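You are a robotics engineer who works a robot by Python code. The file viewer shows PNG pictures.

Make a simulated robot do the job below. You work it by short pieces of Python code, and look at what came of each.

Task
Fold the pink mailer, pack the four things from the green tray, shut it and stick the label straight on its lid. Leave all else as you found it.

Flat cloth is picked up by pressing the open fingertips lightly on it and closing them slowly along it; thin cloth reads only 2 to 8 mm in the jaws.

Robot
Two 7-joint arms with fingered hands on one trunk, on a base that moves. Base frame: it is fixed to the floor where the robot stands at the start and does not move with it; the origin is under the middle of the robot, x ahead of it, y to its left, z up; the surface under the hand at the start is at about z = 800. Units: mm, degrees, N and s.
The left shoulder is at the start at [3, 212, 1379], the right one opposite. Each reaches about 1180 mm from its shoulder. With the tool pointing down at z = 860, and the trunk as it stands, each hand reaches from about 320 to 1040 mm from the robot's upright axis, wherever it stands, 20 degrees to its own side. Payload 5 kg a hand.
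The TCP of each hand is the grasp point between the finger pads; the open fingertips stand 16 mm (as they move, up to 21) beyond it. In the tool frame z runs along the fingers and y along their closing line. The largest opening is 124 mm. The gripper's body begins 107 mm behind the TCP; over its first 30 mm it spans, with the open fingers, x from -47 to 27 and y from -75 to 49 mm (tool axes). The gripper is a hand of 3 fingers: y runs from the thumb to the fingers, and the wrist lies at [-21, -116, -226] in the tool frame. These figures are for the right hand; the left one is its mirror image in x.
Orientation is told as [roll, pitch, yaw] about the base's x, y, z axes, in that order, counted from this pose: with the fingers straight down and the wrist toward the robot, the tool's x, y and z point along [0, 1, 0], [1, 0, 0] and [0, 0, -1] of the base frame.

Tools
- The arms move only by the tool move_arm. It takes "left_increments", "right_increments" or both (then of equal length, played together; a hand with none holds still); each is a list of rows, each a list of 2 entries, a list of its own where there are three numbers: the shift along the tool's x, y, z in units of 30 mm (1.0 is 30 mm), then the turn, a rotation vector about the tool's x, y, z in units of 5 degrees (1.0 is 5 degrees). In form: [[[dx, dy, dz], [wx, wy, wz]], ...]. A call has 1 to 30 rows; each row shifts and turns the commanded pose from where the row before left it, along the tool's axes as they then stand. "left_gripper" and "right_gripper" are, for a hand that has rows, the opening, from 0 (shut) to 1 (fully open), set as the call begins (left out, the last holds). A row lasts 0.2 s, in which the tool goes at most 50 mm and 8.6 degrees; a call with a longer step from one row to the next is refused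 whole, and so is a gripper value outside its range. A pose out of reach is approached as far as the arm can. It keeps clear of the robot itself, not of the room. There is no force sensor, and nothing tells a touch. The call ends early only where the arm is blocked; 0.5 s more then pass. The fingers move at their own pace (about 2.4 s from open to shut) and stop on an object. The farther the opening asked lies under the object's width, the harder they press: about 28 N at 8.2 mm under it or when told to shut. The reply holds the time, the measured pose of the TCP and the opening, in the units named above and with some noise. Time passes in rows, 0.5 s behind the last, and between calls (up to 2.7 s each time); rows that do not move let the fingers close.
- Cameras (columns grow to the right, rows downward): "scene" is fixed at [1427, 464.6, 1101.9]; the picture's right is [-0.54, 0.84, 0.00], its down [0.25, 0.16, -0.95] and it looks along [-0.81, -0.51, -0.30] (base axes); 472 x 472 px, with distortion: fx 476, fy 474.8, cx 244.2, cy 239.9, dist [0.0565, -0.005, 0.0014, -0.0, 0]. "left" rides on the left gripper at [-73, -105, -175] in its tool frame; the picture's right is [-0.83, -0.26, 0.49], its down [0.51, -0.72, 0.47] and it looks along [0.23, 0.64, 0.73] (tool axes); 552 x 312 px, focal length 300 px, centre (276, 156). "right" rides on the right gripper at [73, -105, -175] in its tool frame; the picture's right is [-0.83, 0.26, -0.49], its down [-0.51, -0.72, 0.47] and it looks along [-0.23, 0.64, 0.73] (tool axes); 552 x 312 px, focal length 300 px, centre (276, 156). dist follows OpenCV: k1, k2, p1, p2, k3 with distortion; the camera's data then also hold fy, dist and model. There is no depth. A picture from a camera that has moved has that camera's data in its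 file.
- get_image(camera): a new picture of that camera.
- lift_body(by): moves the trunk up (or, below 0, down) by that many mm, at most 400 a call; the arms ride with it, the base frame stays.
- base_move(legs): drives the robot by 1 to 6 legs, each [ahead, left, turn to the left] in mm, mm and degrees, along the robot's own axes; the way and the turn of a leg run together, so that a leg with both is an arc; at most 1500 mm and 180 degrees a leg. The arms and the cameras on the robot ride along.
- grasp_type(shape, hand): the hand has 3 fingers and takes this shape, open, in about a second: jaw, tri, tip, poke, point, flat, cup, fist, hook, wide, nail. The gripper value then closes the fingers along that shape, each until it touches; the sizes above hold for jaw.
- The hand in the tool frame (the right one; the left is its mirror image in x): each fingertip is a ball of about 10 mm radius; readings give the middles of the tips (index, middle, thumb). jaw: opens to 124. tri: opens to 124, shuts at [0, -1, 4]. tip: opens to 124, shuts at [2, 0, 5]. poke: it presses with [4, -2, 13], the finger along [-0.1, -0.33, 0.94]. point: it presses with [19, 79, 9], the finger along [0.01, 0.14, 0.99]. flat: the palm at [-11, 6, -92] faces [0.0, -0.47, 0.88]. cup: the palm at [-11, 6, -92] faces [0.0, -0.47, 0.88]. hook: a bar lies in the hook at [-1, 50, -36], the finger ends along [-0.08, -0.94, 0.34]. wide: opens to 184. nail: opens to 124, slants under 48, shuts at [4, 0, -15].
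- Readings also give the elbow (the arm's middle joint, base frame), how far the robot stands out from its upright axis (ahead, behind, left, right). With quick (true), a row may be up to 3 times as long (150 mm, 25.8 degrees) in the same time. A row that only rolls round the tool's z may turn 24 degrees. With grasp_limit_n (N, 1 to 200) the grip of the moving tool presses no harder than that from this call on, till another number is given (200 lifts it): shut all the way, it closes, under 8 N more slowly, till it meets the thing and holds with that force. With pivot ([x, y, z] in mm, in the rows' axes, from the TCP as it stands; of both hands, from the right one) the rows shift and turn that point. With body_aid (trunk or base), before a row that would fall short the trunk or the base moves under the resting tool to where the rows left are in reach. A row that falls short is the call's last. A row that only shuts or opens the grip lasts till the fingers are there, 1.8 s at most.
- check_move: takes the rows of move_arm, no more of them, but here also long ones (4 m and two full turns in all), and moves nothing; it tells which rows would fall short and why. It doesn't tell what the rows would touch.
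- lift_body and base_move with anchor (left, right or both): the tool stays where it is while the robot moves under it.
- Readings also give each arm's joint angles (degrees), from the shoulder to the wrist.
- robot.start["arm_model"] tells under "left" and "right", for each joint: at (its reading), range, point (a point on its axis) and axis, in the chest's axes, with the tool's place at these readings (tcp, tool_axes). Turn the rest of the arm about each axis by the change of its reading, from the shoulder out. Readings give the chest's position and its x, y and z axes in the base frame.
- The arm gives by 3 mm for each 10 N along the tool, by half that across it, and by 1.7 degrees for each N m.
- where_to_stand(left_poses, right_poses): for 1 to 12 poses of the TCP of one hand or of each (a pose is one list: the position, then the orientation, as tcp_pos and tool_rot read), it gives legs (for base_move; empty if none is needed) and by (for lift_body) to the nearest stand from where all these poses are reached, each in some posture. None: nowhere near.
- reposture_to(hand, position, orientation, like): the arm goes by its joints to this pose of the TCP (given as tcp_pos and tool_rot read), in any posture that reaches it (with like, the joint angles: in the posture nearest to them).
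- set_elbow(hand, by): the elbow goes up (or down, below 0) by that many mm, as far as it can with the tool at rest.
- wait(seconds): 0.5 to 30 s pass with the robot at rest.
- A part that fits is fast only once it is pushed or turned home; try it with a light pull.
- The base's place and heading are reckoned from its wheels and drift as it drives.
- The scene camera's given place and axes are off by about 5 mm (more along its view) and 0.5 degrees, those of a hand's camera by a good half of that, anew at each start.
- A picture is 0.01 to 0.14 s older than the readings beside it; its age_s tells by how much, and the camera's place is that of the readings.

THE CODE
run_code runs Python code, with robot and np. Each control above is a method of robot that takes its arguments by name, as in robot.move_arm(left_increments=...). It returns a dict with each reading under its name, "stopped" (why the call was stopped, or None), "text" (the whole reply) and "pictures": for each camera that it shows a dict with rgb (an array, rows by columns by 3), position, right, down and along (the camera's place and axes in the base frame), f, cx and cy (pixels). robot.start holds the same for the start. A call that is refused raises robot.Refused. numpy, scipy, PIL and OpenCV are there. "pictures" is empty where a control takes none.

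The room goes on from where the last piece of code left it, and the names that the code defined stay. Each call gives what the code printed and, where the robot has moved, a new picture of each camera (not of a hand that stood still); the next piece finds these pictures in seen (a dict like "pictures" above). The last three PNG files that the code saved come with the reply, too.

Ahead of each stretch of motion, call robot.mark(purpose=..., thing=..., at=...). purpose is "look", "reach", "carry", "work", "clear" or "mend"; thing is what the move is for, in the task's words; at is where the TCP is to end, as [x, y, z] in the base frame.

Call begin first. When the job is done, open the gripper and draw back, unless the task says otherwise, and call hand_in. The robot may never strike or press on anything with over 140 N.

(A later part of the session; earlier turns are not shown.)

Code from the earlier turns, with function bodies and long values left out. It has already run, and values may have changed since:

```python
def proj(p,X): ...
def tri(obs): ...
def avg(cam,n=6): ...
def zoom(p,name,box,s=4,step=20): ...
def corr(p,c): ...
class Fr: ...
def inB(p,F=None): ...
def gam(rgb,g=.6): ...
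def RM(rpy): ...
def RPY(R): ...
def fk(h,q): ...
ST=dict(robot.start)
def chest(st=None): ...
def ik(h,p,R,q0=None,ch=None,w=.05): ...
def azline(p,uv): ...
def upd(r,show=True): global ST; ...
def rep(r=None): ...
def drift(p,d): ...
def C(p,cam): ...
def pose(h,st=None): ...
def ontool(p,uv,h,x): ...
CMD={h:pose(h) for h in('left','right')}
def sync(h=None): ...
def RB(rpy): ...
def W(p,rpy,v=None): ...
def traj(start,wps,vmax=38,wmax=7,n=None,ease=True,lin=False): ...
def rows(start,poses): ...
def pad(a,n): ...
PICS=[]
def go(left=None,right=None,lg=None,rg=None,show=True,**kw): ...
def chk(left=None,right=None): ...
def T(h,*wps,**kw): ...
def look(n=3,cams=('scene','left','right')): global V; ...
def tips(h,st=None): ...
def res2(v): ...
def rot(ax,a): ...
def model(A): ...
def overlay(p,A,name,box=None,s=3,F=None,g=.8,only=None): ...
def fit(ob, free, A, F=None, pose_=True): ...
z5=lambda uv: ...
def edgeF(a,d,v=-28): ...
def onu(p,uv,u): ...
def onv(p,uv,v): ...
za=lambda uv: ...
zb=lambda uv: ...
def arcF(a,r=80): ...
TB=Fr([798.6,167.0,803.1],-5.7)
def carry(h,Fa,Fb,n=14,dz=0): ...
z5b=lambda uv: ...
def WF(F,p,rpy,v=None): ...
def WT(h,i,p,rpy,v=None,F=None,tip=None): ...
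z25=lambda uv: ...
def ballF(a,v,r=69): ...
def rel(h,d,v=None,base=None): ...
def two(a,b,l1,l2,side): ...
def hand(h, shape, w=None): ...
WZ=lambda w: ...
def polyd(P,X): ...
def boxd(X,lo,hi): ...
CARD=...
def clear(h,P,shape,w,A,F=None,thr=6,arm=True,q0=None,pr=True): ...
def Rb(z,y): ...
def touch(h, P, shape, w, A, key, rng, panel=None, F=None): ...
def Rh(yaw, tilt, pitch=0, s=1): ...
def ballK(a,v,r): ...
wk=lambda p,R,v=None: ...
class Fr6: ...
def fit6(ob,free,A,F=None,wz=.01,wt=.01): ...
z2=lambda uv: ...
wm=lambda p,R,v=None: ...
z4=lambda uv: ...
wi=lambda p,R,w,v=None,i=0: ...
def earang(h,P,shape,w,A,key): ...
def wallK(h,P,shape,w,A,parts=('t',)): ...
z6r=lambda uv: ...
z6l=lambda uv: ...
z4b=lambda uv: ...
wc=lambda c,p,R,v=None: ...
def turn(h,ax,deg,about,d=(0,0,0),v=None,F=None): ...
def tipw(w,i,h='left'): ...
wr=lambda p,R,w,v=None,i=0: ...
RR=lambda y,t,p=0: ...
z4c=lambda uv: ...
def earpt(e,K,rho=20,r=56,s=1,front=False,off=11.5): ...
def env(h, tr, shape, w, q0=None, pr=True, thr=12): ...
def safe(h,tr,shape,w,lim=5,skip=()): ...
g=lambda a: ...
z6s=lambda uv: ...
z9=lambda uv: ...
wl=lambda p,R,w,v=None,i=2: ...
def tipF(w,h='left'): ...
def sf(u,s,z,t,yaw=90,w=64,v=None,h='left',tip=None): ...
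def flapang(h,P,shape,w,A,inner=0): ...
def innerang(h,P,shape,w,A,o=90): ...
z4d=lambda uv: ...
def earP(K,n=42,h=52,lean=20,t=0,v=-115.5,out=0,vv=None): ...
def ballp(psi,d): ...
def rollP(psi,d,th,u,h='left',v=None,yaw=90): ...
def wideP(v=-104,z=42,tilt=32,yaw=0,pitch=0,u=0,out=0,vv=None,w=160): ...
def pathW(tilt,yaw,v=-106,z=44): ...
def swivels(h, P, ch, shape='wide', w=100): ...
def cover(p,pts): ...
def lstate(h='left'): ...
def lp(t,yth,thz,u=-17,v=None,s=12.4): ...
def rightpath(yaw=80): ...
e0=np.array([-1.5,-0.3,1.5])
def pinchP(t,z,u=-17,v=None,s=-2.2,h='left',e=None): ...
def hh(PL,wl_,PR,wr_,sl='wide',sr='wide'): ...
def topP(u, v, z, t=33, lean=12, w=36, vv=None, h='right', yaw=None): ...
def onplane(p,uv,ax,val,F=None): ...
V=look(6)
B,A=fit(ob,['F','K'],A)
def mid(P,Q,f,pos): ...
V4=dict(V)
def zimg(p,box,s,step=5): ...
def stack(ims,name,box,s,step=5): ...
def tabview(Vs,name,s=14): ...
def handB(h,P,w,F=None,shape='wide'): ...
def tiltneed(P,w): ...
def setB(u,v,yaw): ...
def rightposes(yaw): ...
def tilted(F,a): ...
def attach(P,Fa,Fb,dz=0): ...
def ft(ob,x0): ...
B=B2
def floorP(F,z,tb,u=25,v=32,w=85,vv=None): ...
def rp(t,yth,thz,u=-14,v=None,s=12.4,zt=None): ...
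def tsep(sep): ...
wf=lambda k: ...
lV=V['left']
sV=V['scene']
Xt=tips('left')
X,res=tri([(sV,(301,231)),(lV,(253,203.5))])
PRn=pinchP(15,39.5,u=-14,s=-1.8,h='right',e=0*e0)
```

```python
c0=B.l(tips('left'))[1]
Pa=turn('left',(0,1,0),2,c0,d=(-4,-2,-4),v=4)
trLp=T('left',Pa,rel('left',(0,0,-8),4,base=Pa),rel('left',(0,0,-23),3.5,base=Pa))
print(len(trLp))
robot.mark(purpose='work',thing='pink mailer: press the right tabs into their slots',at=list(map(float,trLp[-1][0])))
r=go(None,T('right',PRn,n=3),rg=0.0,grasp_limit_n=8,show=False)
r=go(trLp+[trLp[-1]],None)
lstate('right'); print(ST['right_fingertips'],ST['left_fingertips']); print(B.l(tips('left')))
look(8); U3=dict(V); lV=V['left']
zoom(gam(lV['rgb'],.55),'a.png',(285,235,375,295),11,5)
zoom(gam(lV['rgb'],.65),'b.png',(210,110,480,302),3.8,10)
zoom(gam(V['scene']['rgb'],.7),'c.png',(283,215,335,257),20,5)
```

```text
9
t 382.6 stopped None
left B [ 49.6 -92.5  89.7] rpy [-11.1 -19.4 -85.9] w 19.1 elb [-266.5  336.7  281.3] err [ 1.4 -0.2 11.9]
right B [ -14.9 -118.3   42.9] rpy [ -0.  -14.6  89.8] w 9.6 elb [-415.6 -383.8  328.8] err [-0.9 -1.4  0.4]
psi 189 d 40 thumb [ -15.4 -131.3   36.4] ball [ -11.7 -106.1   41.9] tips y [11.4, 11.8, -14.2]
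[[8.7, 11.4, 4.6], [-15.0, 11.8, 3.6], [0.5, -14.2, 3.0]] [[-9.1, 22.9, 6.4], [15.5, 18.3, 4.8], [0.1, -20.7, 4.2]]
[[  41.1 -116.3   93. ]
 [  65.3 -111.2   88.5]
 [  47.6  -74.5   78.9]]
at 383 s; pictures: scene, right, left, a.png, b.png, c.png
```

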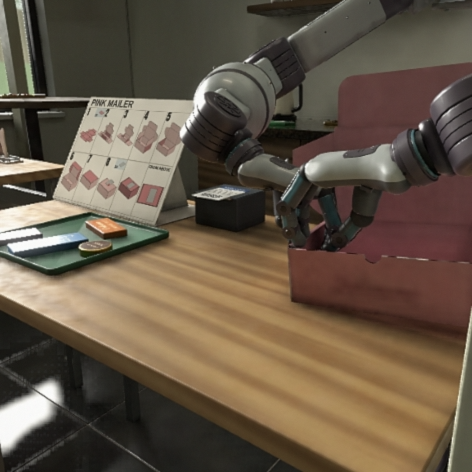

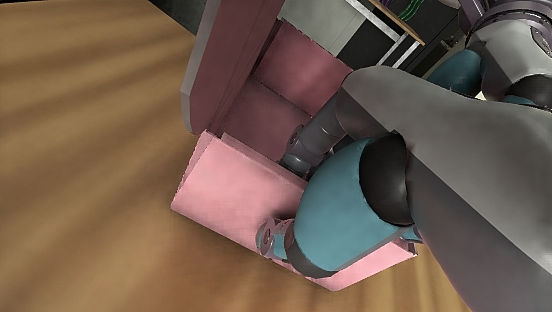

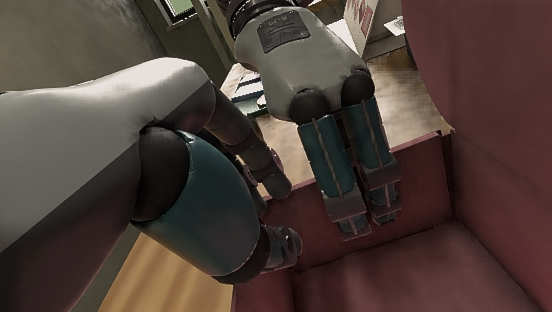

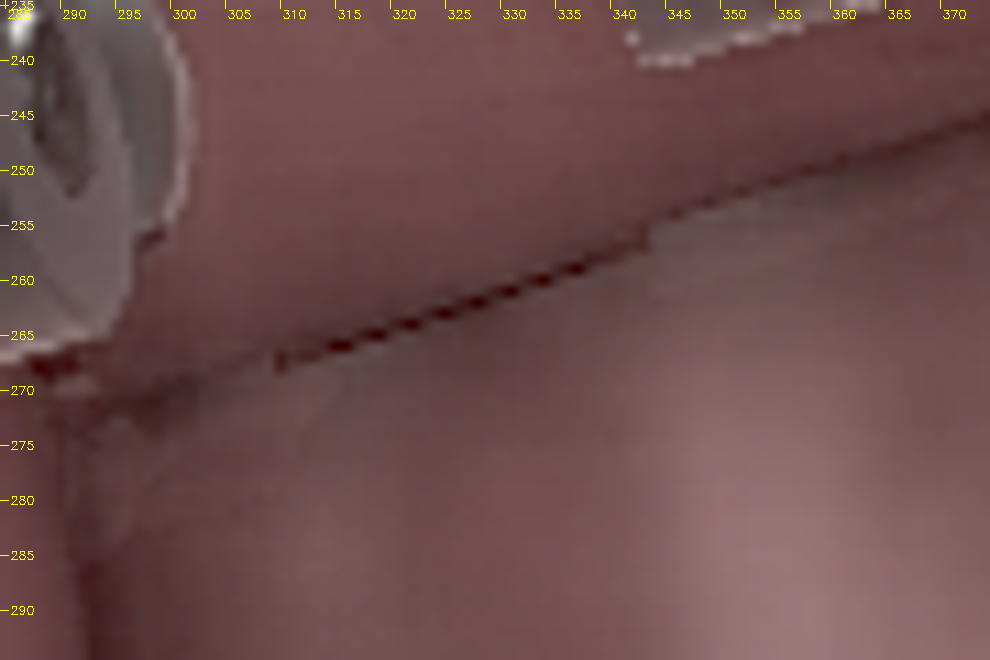

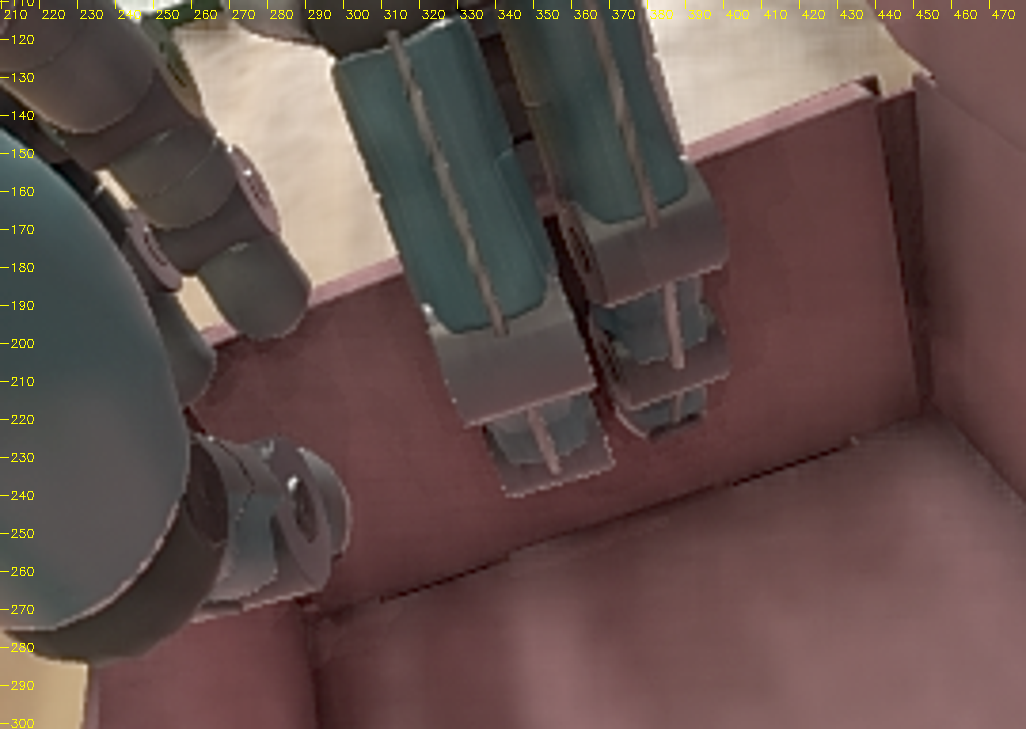

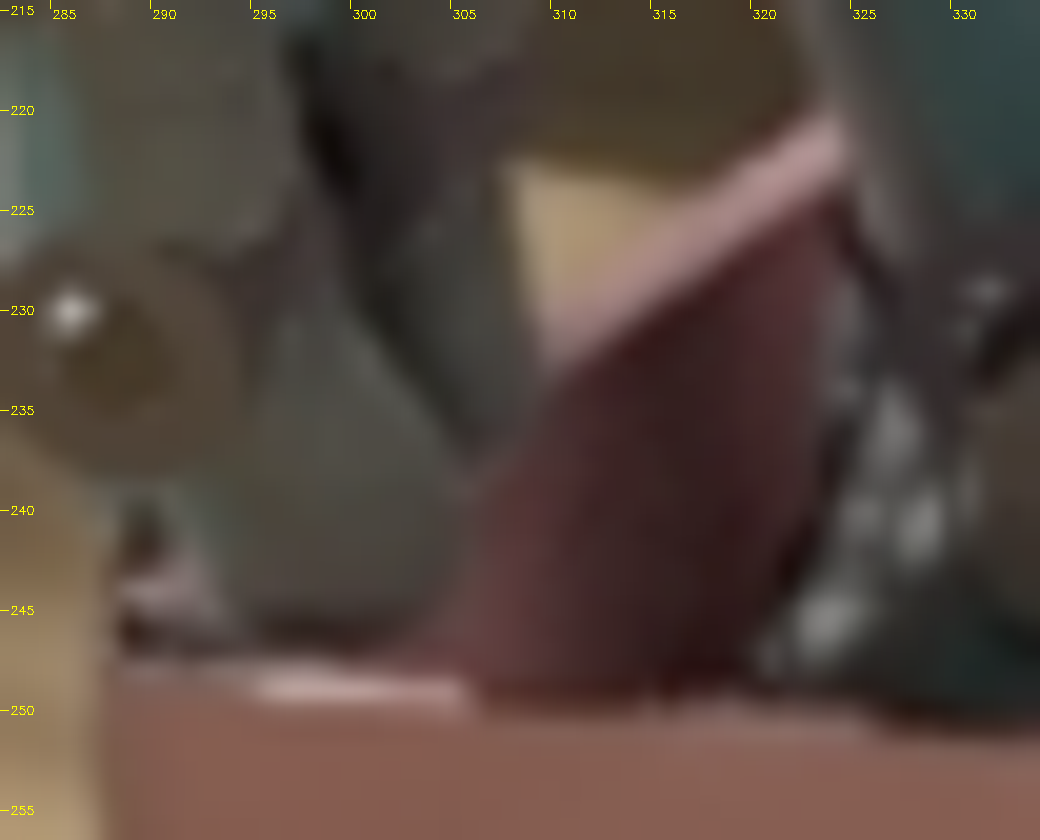

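```python
tr=T('left',rel('left',(0,0,16),8),rel('left',(0,-3,24),5))
robot.mark(purpose='mend',thing='pink mailer: press the right tabs into their slots',at=list(map(float,tr[-1][0])))
r=go(tr,None)
lstate('right'); print(ST['right_fingertips'],ST['left_fingertips']); print(B.l(tips('left')))
look(8); U4=dict(V); lV=V['left']; sV=V['scene']
zoom(gam(lV['rgb'],.6),'a.png',(245,185,365,285),8,5)
overlay(sV,A,'b.png',(272,190,472,360),5)
zoom(gam(V['scene']['rgb'],.7),'c.png',(283,215,335,257),20,5)
```

```text
t 384.8 stopped None
left B [ 48.8 -93.3 104.6] rpy [-11.5 -18.1 -85.9] w 19.5 elb [-262.2  343.6  288.8] err [0.7 2.  2.8]
right B [ -14.2 -117.4   43.6] rpy [  0.  -14.8  89.9] w 10.2 elb [-415.6 -383.8  328.8] err [-0.2 -0.4  1.1]
psi 186 d 39 thumb [ -14.7 -130.3   37.1] ball [ -10.5 -103.9   43.3] tips y [13.3, 12.7, -14.2]
[[8.0, 13.3, 4.2], [-15.3, 12.7, 3.2], [0.5, -14.2, 3.0]] [[-9.0, 18.7, 5.6], [15.4, 19.9, 4.5], [0.1, -20.7, 4.2]]
[[  40.3 -112.8  106.9]
 [  64.5 -113.4  103.7]
 [  46.8  -75.    94.2]]
at 385 s; pictures: scene, left, a.png, b.png, c.png
```

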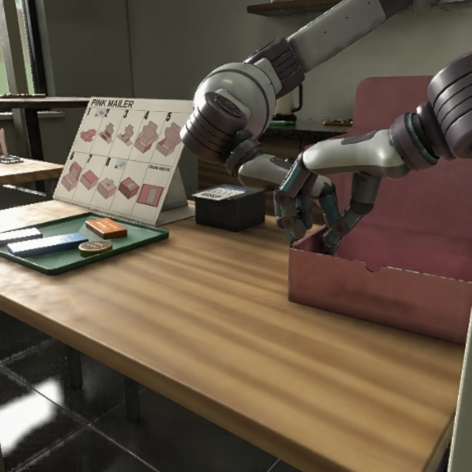

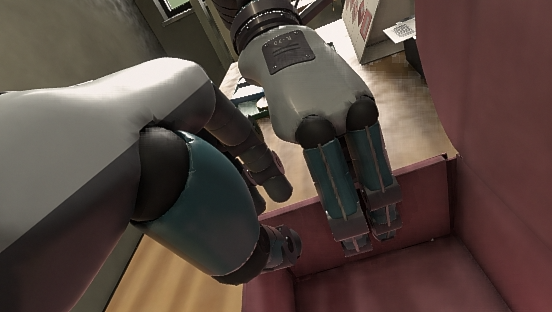

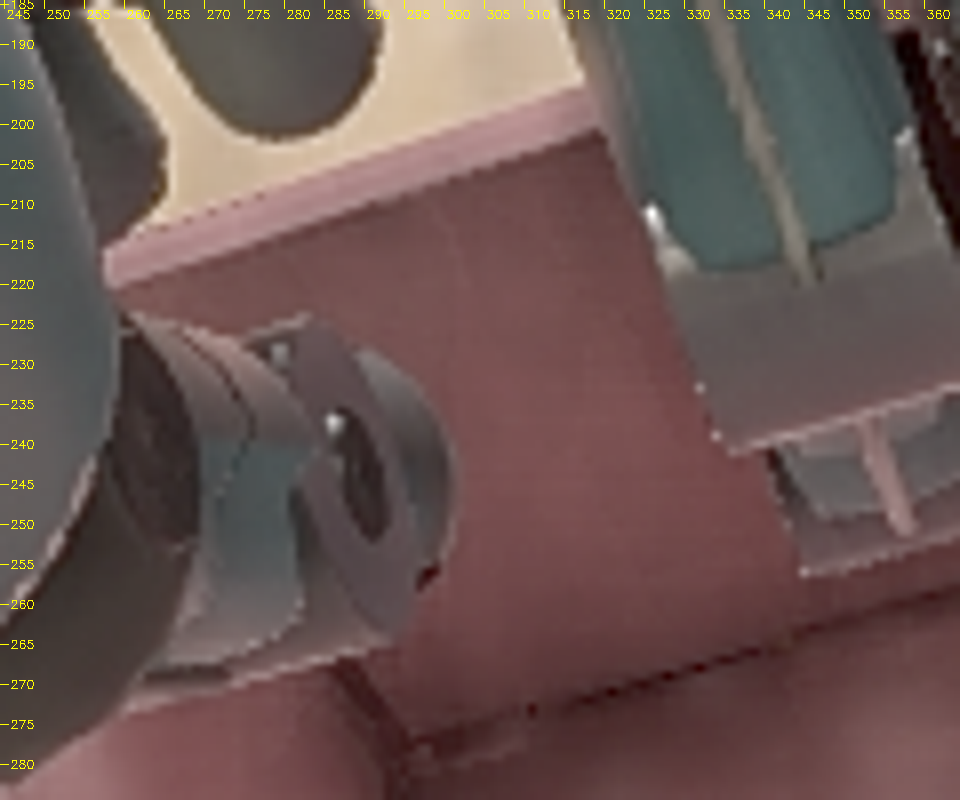

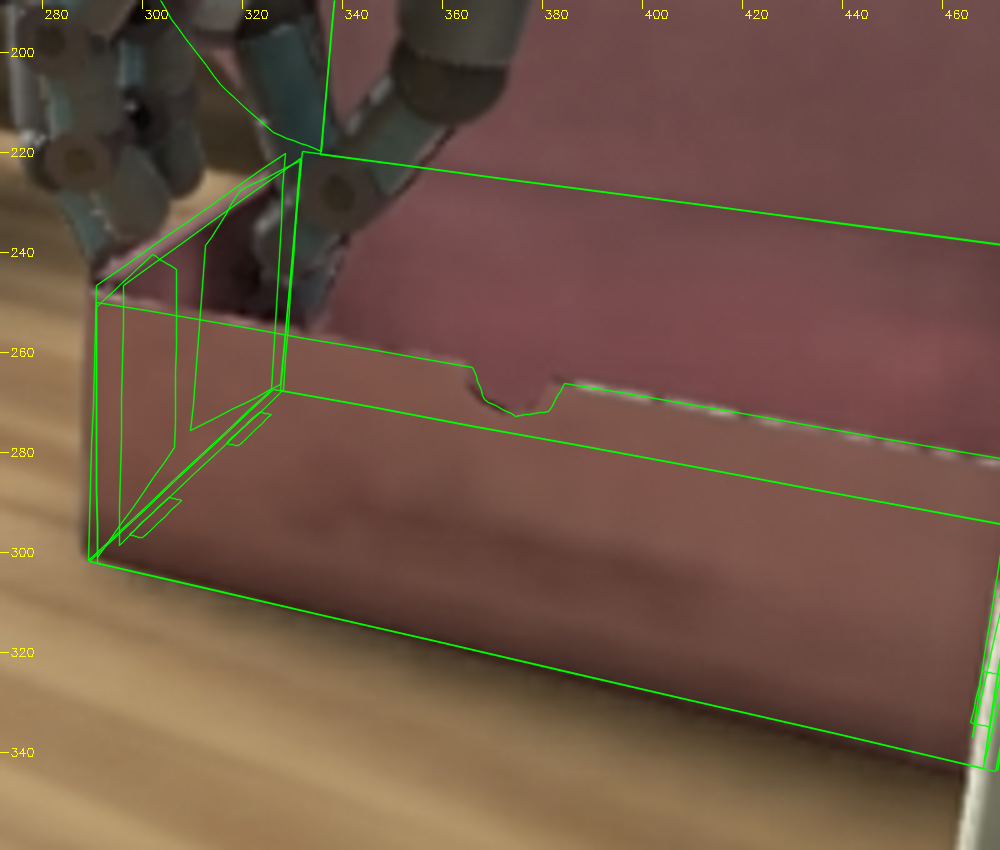

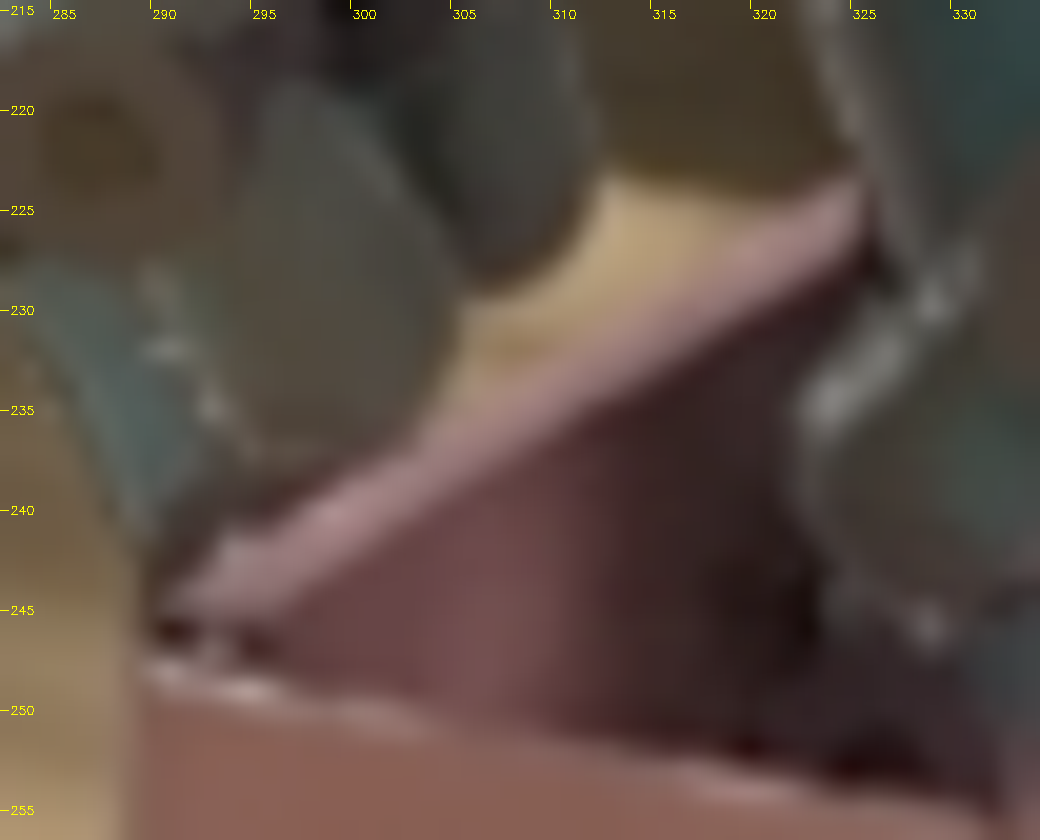

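```python
X,res=tri([(sV,(295.8,245.7)),(lV,(256.5,221))]); print('corner',B.l(X),res)
X,res=tri([(sV,(298.5,230.5)),(lV,(253,203.5))]); print('mid ball',B.l(X),res)
for uv in[(258,220.5),(319,200.5),(258,215.5),(317,195.3)]: print(uv,[np.round(onplane(lV,uv,2,z),1) for z in(83.5,85)])
for uv in[(311,273.5),(343,263.5),(296,278)]: print(uv,[np.round(onplane(lV,uv,2,z),1) for z in(0,)])
zoom(gam(lV['rgb'],.5),'a.png',(290,225,460,290),6,10)
```

```text
corner [  69.  -114.6   83.9] [0.9373855348536527, 1.6562907522429862]
mid ball [  63.  -113.3  104. ] [0.35680721898854395, 0.6522908355633785]
(258, 220.5) [array([  68.2, -116.9,   83.5]), array([  67.6, -115.3,   85. ])]
(319, 200.5) [array([  16.6, -114.2,   83.5]), array([  16.5, -112.6,   85. ])]
(258, 215.5) [array([  68. , -122.5,   83.5]), array([  67.4, -120.8,   85. ])]
(317, 195.3) [array([  16.9, -120.6,   83.5]), array([  16.8, -118.9,   85. ])]
(311, 273.5) [array([  51.9, -114.9,    0. ])]
(343, 263.5) [array([  20.5, -114.3,    0. ])]
(296, 278) [array([  67. , -115.4,    0. ])]
at 385 s; pictures: a.png
```

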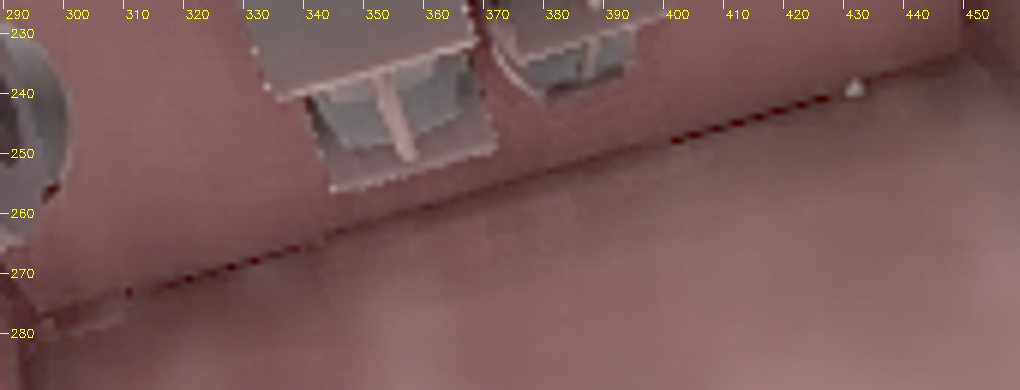

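```python
Pa=rel('left',(0,-2,-7),5)
trLp=T('left',Pa,rel('left',(0,0,-20),4,base=Pa))
robot.mark(purpose='work',thing='pink mailer: press the right tabs home',at=list(map(float,trLp[-1][0])))
r=go(trLp+[trLp[-1]],None)
lstate('right'); print(ST['right_fingertips'],ST['left_fingertips']); print(B.l(tips('left')))
look(8); U5=dict(V); lV=V['left']
zoom(gam(lV['rgb'],.5),'a.png',(280,215,460,290),6,10)
zoom(gam(lV['rgb'],.65),'b.png',(210,110,480,302),3.8,10)
zoom(gam(V['scene']['rgb'],.7),'c.png',(283,215,335,257),20,5)
```

```text
t 387.1 stopped None
left B [ 49.5 -94.8  90.2] rpy [-10.5 -19.8 -86.1] w 19.3 elb [-266.7  337.1  280.2] err [ 1.4  2.5 15.4]
right B [ -15.8 -117.4   43. ] rpy [  0.  -14.7  89.8] w 10.5 elb [-413.6 -383.6  326.7] err [-1.8 -0.4  0.5]
psi 187 d 39 thumb [ -15.2 -130.7   35.4] ball [ -12.2 -104.4   42.9] tips y [13.3, 11.8, -14.8]
[[8.0, 13.3, 4.2], [-15.1, 11.8, 2.5], [-0.6, -14.8, 4.0]] [[-9.0, 18.7, 5.6], [15.0, 17.4, 3.3], [0.1, -20.7, 4.2]]
[[  41.  -114.3   92.9]
 [  64.9 -112.2   90.5]
 [  47.6  -76.8   79.3]]
at 387 s; pictures: scene, left, a.png, b.png, c.png
```

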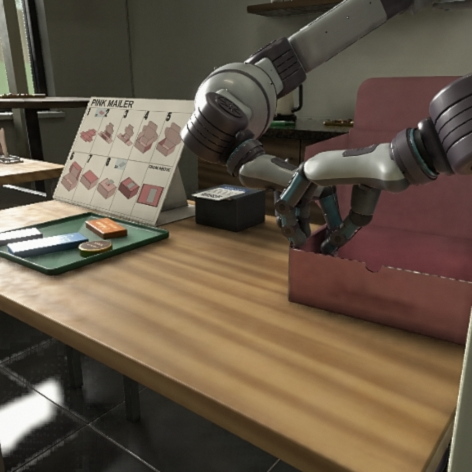

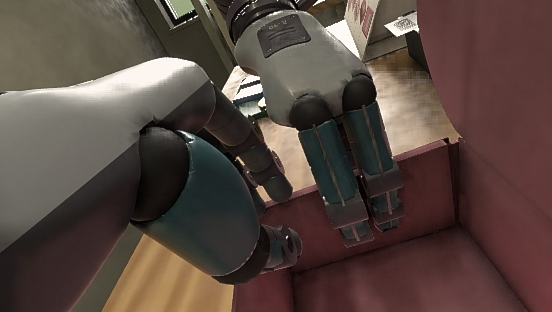

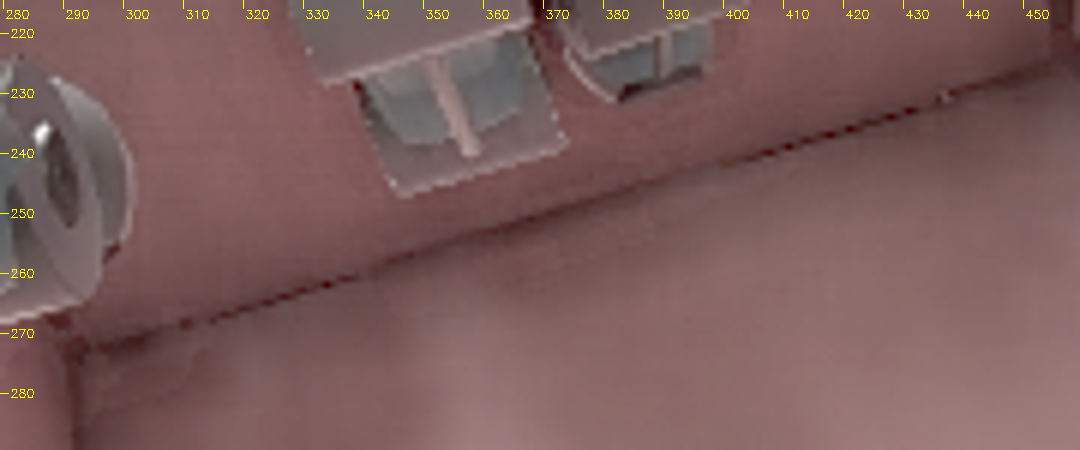

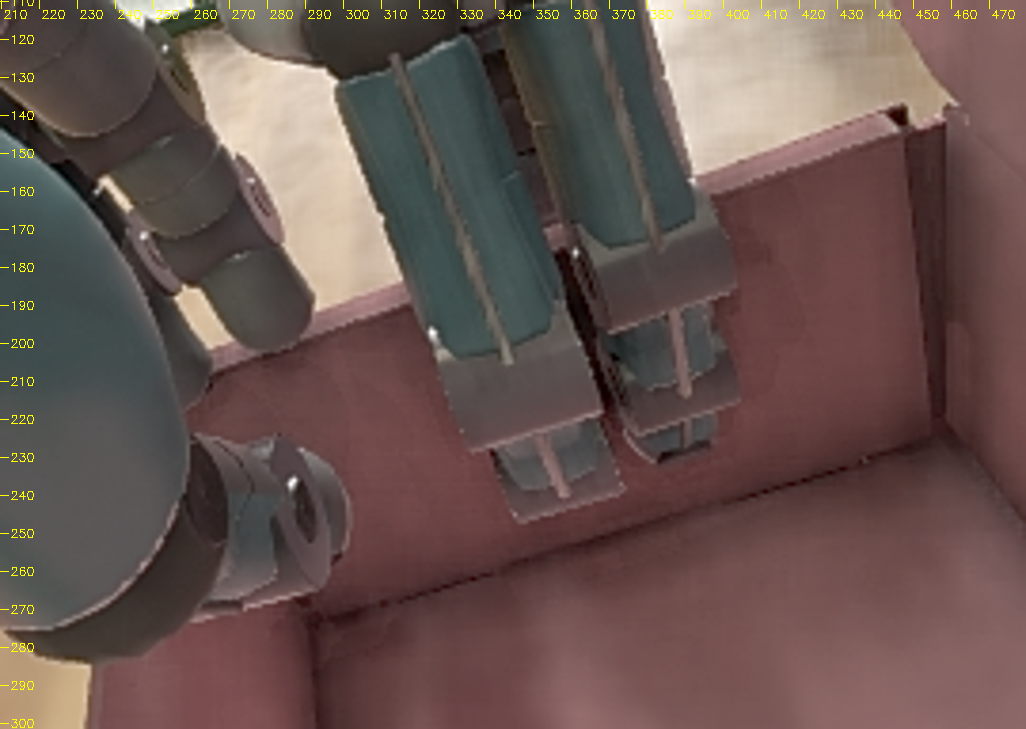

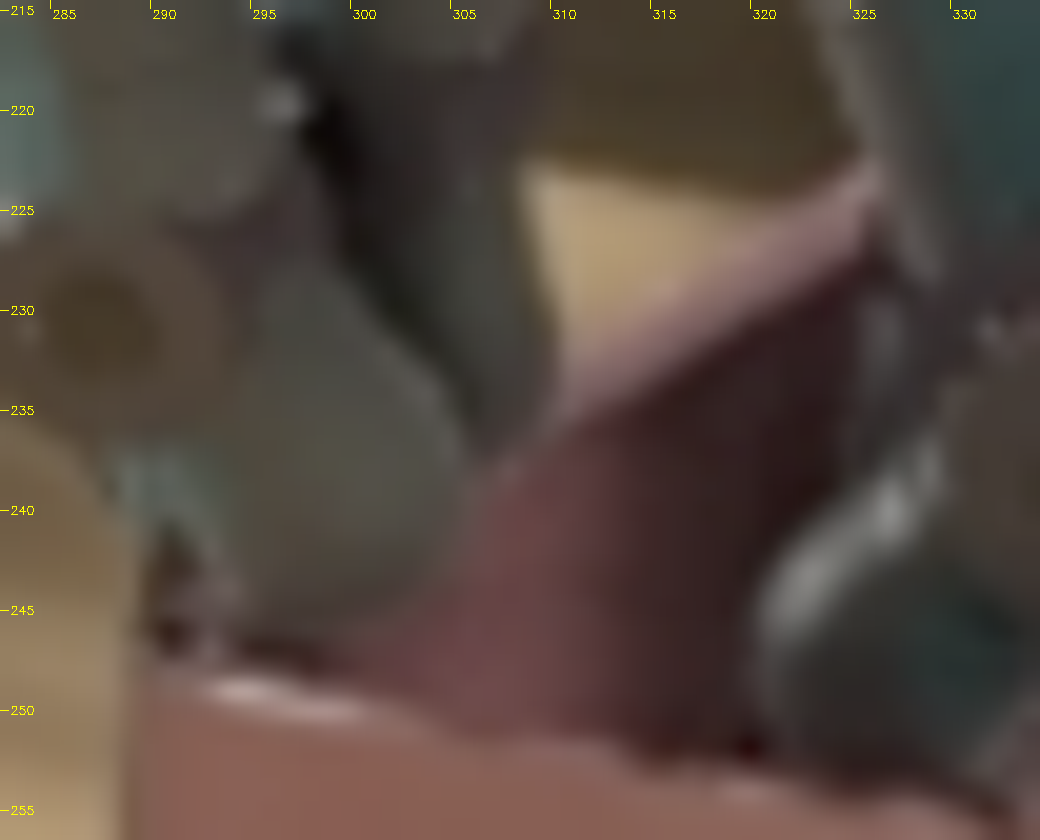

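```python
r=go(None,[CMD['right']]*5,rg=0.0,grasp_limit_n=22,show=False)
lstate('right')
robot.mark(purpose='clear',thing='pink mailer: right wall',at=list(map(float,rel('left',(8,6,36))[0])))
r=go(T('left',rel('left',(0,0,18),8),rel('left',(8,6,36),12)),[CMD['right']],rg=26/184,grasp_limit_n=200)
lstate('right'); print(ST['right_fingertips'])
look(8); U6=dict(V); lV=V['left']
zoom(gam(lV['rgb'],.6),'b.png',(210,120,480,312),3.8,10)
zoom(gam(V['right']['rgb'],.9),'c.png',(160,30,360,300),3.6,10)
zoom(V['scene'],'a.png',(0,190,190,290),5.5,10)
```

```text
psi 187 d 40 thumb [ -14.3 -129.2   37.6] ball [ -12.6 -104.5   42. ] tips y [12.8, 12.0, -12.6]
t 390.6 stopped None
left B [ 54.7 -91.2 113.4] rpy [-11.5 -18.1 -86.1] w 19.6 elb [-257.9  342.8  296. ] err [-1.5  0.1  2.6]
right B [ -14.6 -116.9   41.2] rpy [ -0.1 -14.9  89.9] w 27.0 elb [-413.7 -382.3  326.2] err [-0.6 -0.  -1.3]
psi 173 d 43 thumb [ -14.8 -138.1   33. ] ball [-11.5 -94.8  42. ] tips y [21.2, 22.0, -22.6]
[[9.1, 21.2, 5.0], [-15.1, 22.0, 4.9], [0.2, -22.6, 2.5]]
at 391 s; pictures: scene, right, left, b.png, c.png, a.png
```

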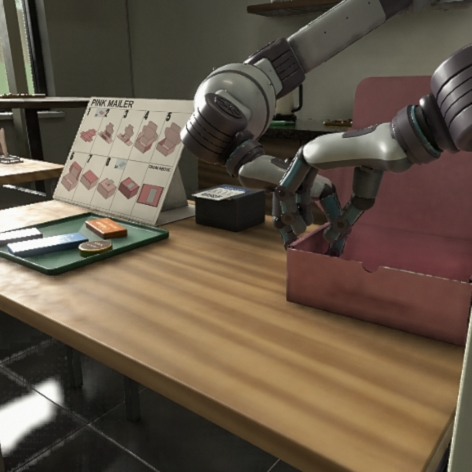

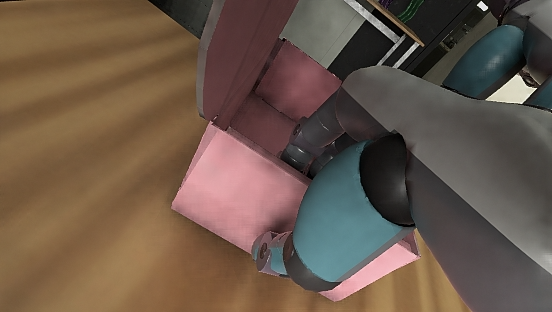

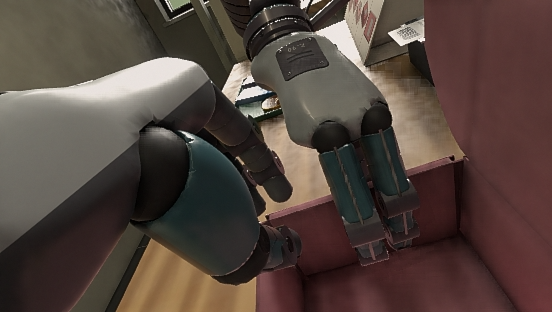

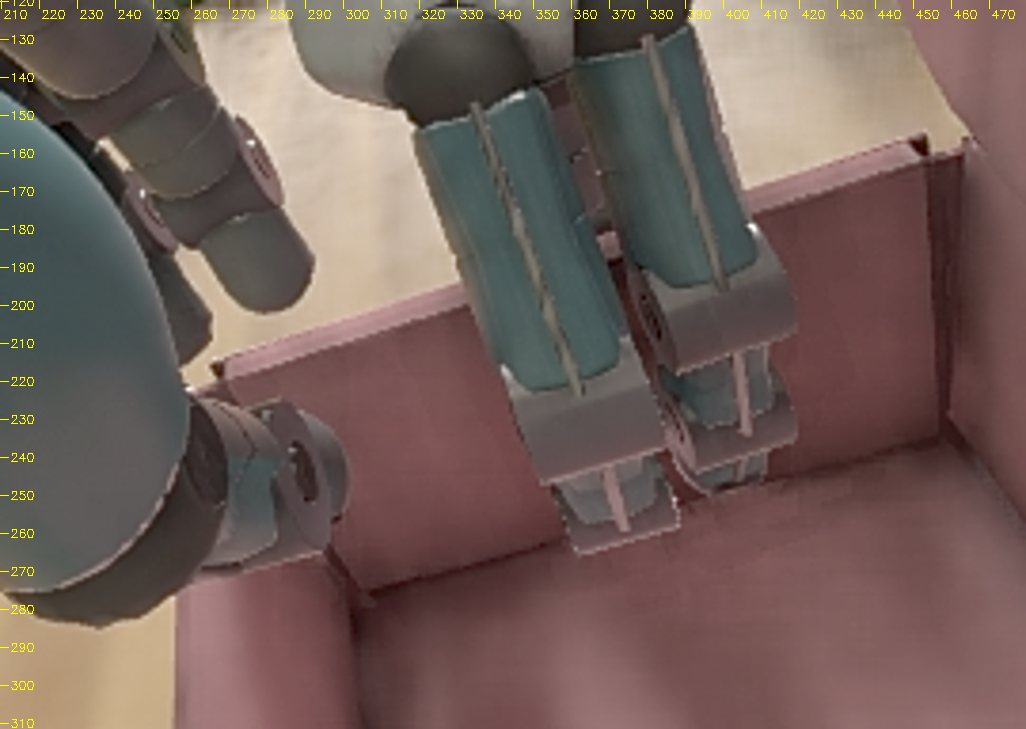

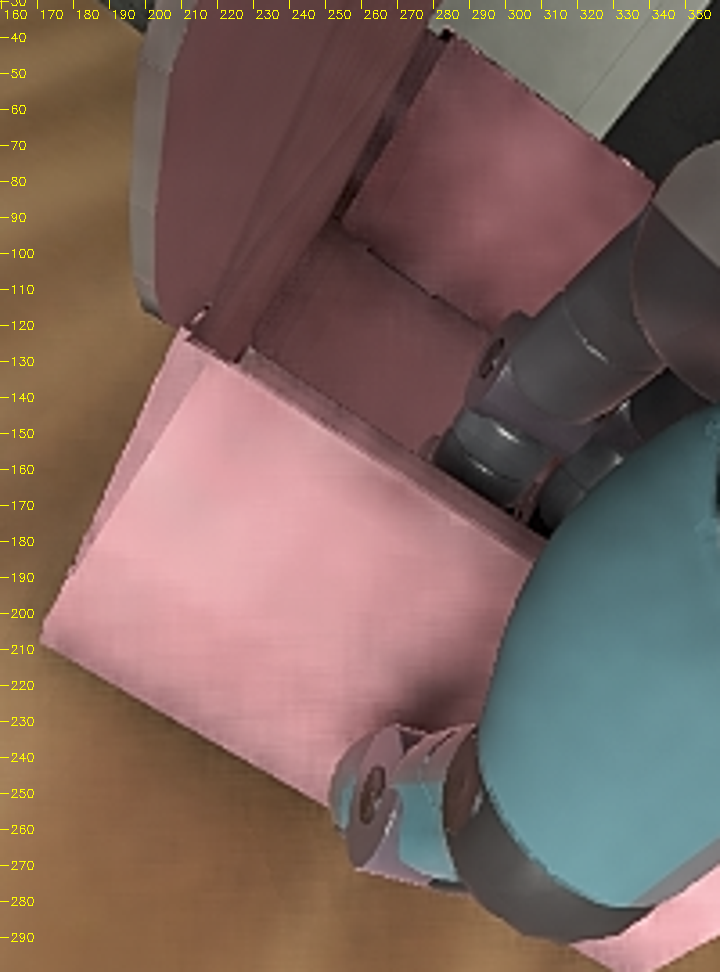

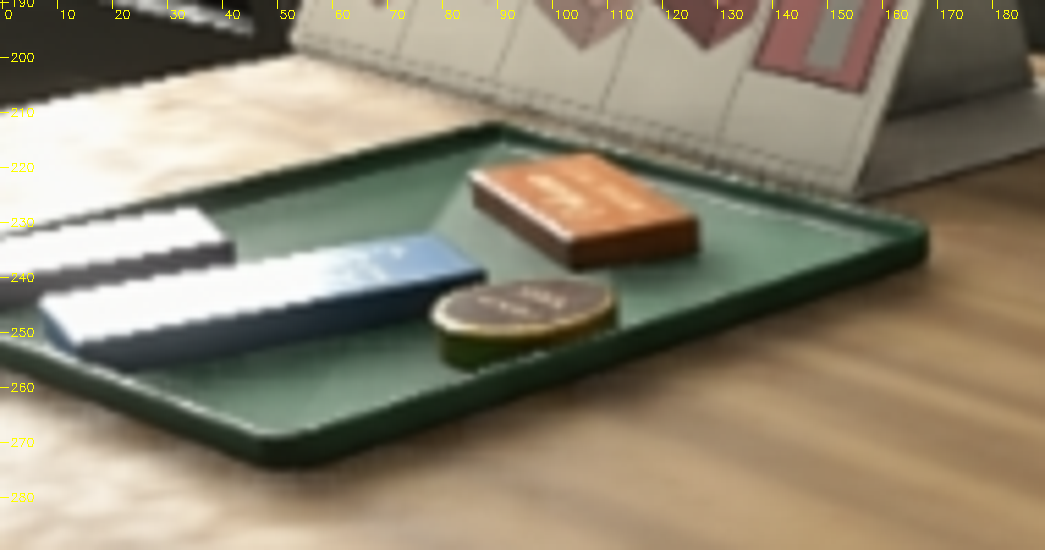

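```python
look(16,('scene',)); sV=V['scene']
zoom(gam(sV['rgb'],1.0),'a.png',(70,208,140,262),15,5)
zoom(gam(sV['rgb'],1.3),'b.png',(0,218,95,264),11,5)
# earlier hand-camera pictures that show the tray
cands=[]
tc=TB.w((90,-465,0))
for i,pp in enumerate([robot.start.get('pictures')]+PICS):
    if not pp: continue
    for c in('left','right'):
        if c in pp:
            p=pp[c]; d=(tc-np.array(p['position']))@np.array(p['along'])
            if d>50:
                uv=proj(C(p,c) if 'K' not in p else p,tc)
                if 20<uv[0]<530 and 20<uv[1]<300: cands.append((i-1,c,round(float(d)),np.round(uv)))
print(len(cands)); print(sorted(cands,key=lambda a:a[2])[:20])
```

```text
1
[(-1, 'right', 477, array([353., 220.]))]
at 391 s; pictures: a.png, b.png
```

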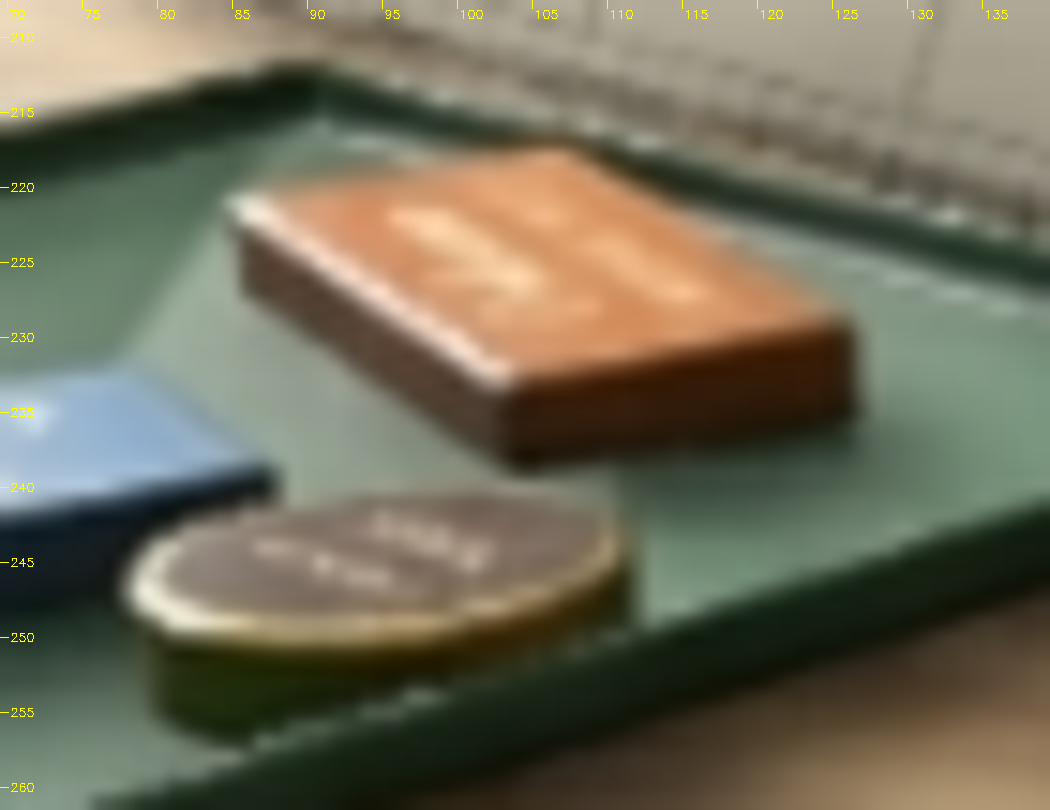

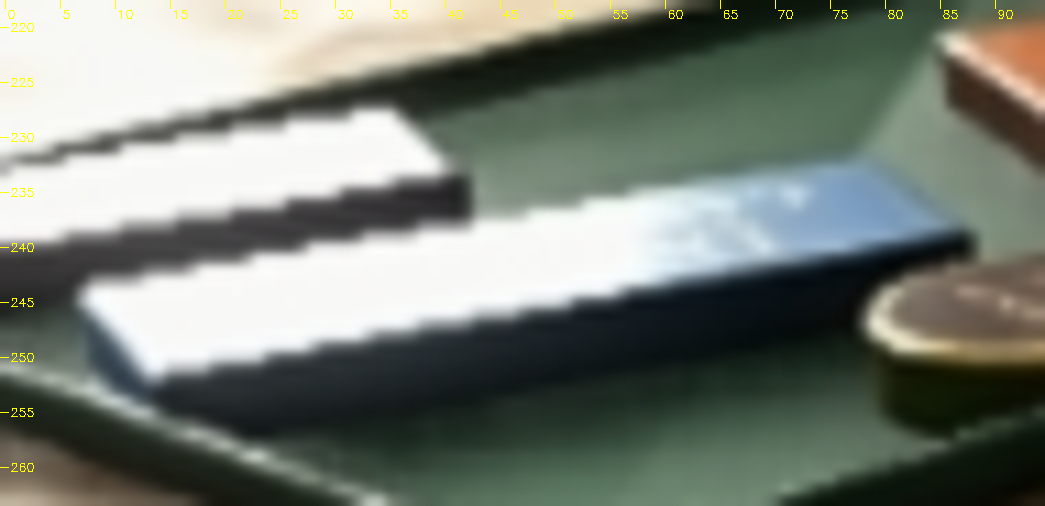

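```python
def tbz(p,uv,z): return onplane(p,uv,2,z,F=TB)
for name,top,bot in[('orange',[(84.7,220.7),(107,217.2),(126.3,229),(103.3,233.2)],((103.3,233.2),(104,238.8))),('blue',[(6.3,243.8),(78,232),(88,238.7),(13.7,252)],((60,243.2),(60.7,249.8))),('white',[(35,227),(41.7,233.2),(0,240),(0,232.5)],None)]:
    h=14
    if bot:
        Pb=tbz(sV,bot[1],0); zs=np.arange(5,30,.25); h=zs[np.argmin([abs(proj(sV,TB.w(Pb+[0,0,z]))[1]-bot[0][1]) for z in zs])]
    X=np.array([tbz(sV,uv,h) for uv in top]); print(name,'h',h,np.round(X[:,:2]).tolist(),'sides',np.round(np.linalg.norm(X-np.roll(X,-1,0),axis=1)),'c',X.mean(0))
for h in(14,16,18):
    X=np.array([tbz(sV,uv,h) for uv in[(77.8,246.5),(111.5,244),(94,240.4),(95,250.5)]]); print('tin',h,np.round(X[:,:2]).tolist(),np.linalg.norm(X[0]-X[1]),np.linalg.norm(X[2]-X[3]))
print([np.round(tbz(sV,uv,10)[:2]) for uv in[(90,211.5),(168,229),(50,268)]])
p0=C(robot.start['pictures']['right'],'right')
zoom(gam(p0['rgb'],.8),'a.png',(200,100,552,312),3)
```

```text
orange h 11.75 [[22.0, -535.0], [-27.0, -522.0], [6.0, -413.0], [53.0, -425.0]] sides [ 50. 113.  49. 114.] c [  13.5 -473.8   11.8]
blue h 13.0 [[207.0, -504.0], [82.0, -468.0], [96.0, -414.0], [221.0, -449.0]] sides [130.  55. 130.  57.] c [ 151.3 -458.8   13. ]
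white h 14 [[118.0, -565.0], [133.0, -513.0], [204.0, -533.0], [181.0, -581.0]] sides [53. 74. 54. 65.] c [ 158.7 -547.8   14. ]
tin 14 [[136.0, -385.0], [90.0, -350.0], [97.0, -393.0], [130.0, -342.0]] 58.858390285310435 61.422737347813715
tin 16 [[140.0, -380.0], [93.0, -345.0], [100.0, -388.0], [134.0, -337.0]] 58.43933157457399 60.9854210536014
tin 18 [[143.0, -375.0], [97.0, -340.0], [104.0, -383.0], [137.0, -332.0]] 58.020272863837455 60.548104759389055
[array([ -37., -601.]), array([ -52., -351.]), array([ 221., -335.])]
at 391 s; pictures: a.png
```

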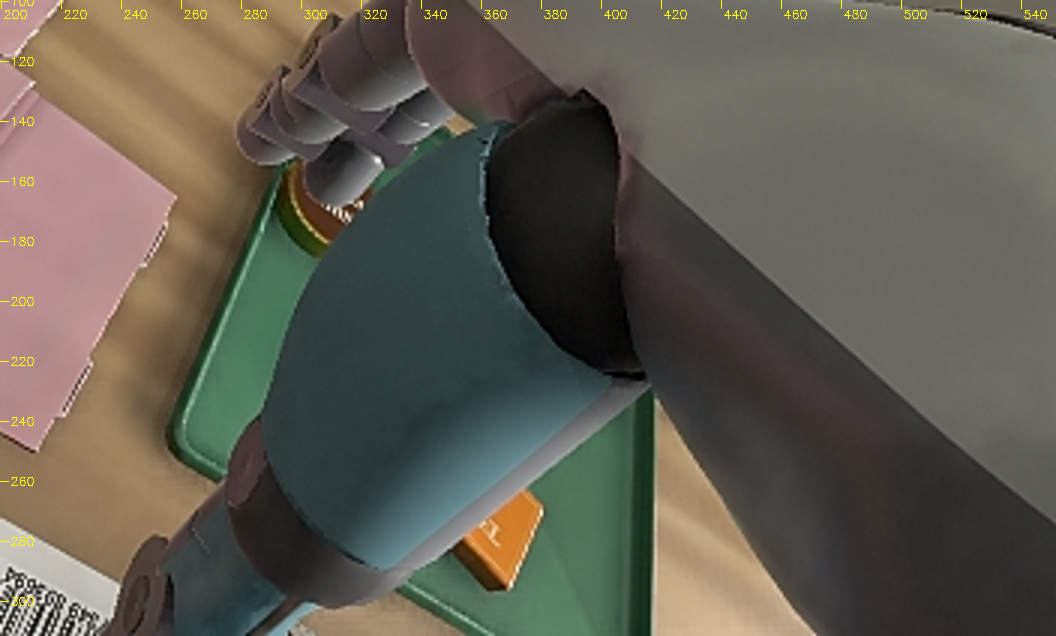

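```python
print(robot.start['arm_model']['right']['range'],robot.start['arm_model']['left']['range'])
zoom(gam(V4['scene']['rgb'],.8),'a.png',(180,170,275,240),11,5)
zoom(gam(U6['left']['rgb'],.8),'b.png',(330,0,450,90),9,10)
print(CARD)
cands=[]
tc=TB.w((-150,-300,72))
for i,pp in enumerate([robot.start.get('pictures')]+PICS):
    if not pp: continue
    for c in('left','right'):
        if c in pp:
            p=C(pp[c],c); d=(tc-np.array(p['position']))@np.array(p['along'])
            if d>50:
                uv=proj(p,tc)
                if 0<uv[0]<552 and 0<uv[1]<330: cands.append((i-1,c,round(float(d)),np.round(uv).tolist()))
print(sorted(cands,key=lambda a:a[2])[:12]); print(sum(1 for p in PICS if p))
zoom(gam(p0['rgb'],.9),'c.png',(100,200,330,312),4.5,10)
```

```text
[[-66.0, 170.0], [-23.0, 147.0], [-147.0, 147.0], [2.0, 144.0], [-164.0, 164.0], [-115.0, 115.0], [-172.0, 172.0]] [[-66.0, 170.0], [-23.0, 147.0], [-147.0, 147.0], [2.0, 144.0], [-164.0, 164.0], [-115.0, 115.0], [-172.0, 172.0]]
[array([[ -90., -412.,    0.],
       [-245., -412.,  265.],
       [-250., -850.,  265.],
       [ -95., -850.,    0.]]), array([[-400., -412.,    0.],
       [-245., -412.,  265.],
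       [-250., -850.,  265.],
       [-405., -850.,    0.]]), array([[ -90., -412.,    0.],
       [-245., -412.,  265.],
       [-400., -412.,    0.]])]
[(-1, 'right', 238, [203.0, 323.0])]
0
at 391 s; pictures: a.png, b.png, c.png
```

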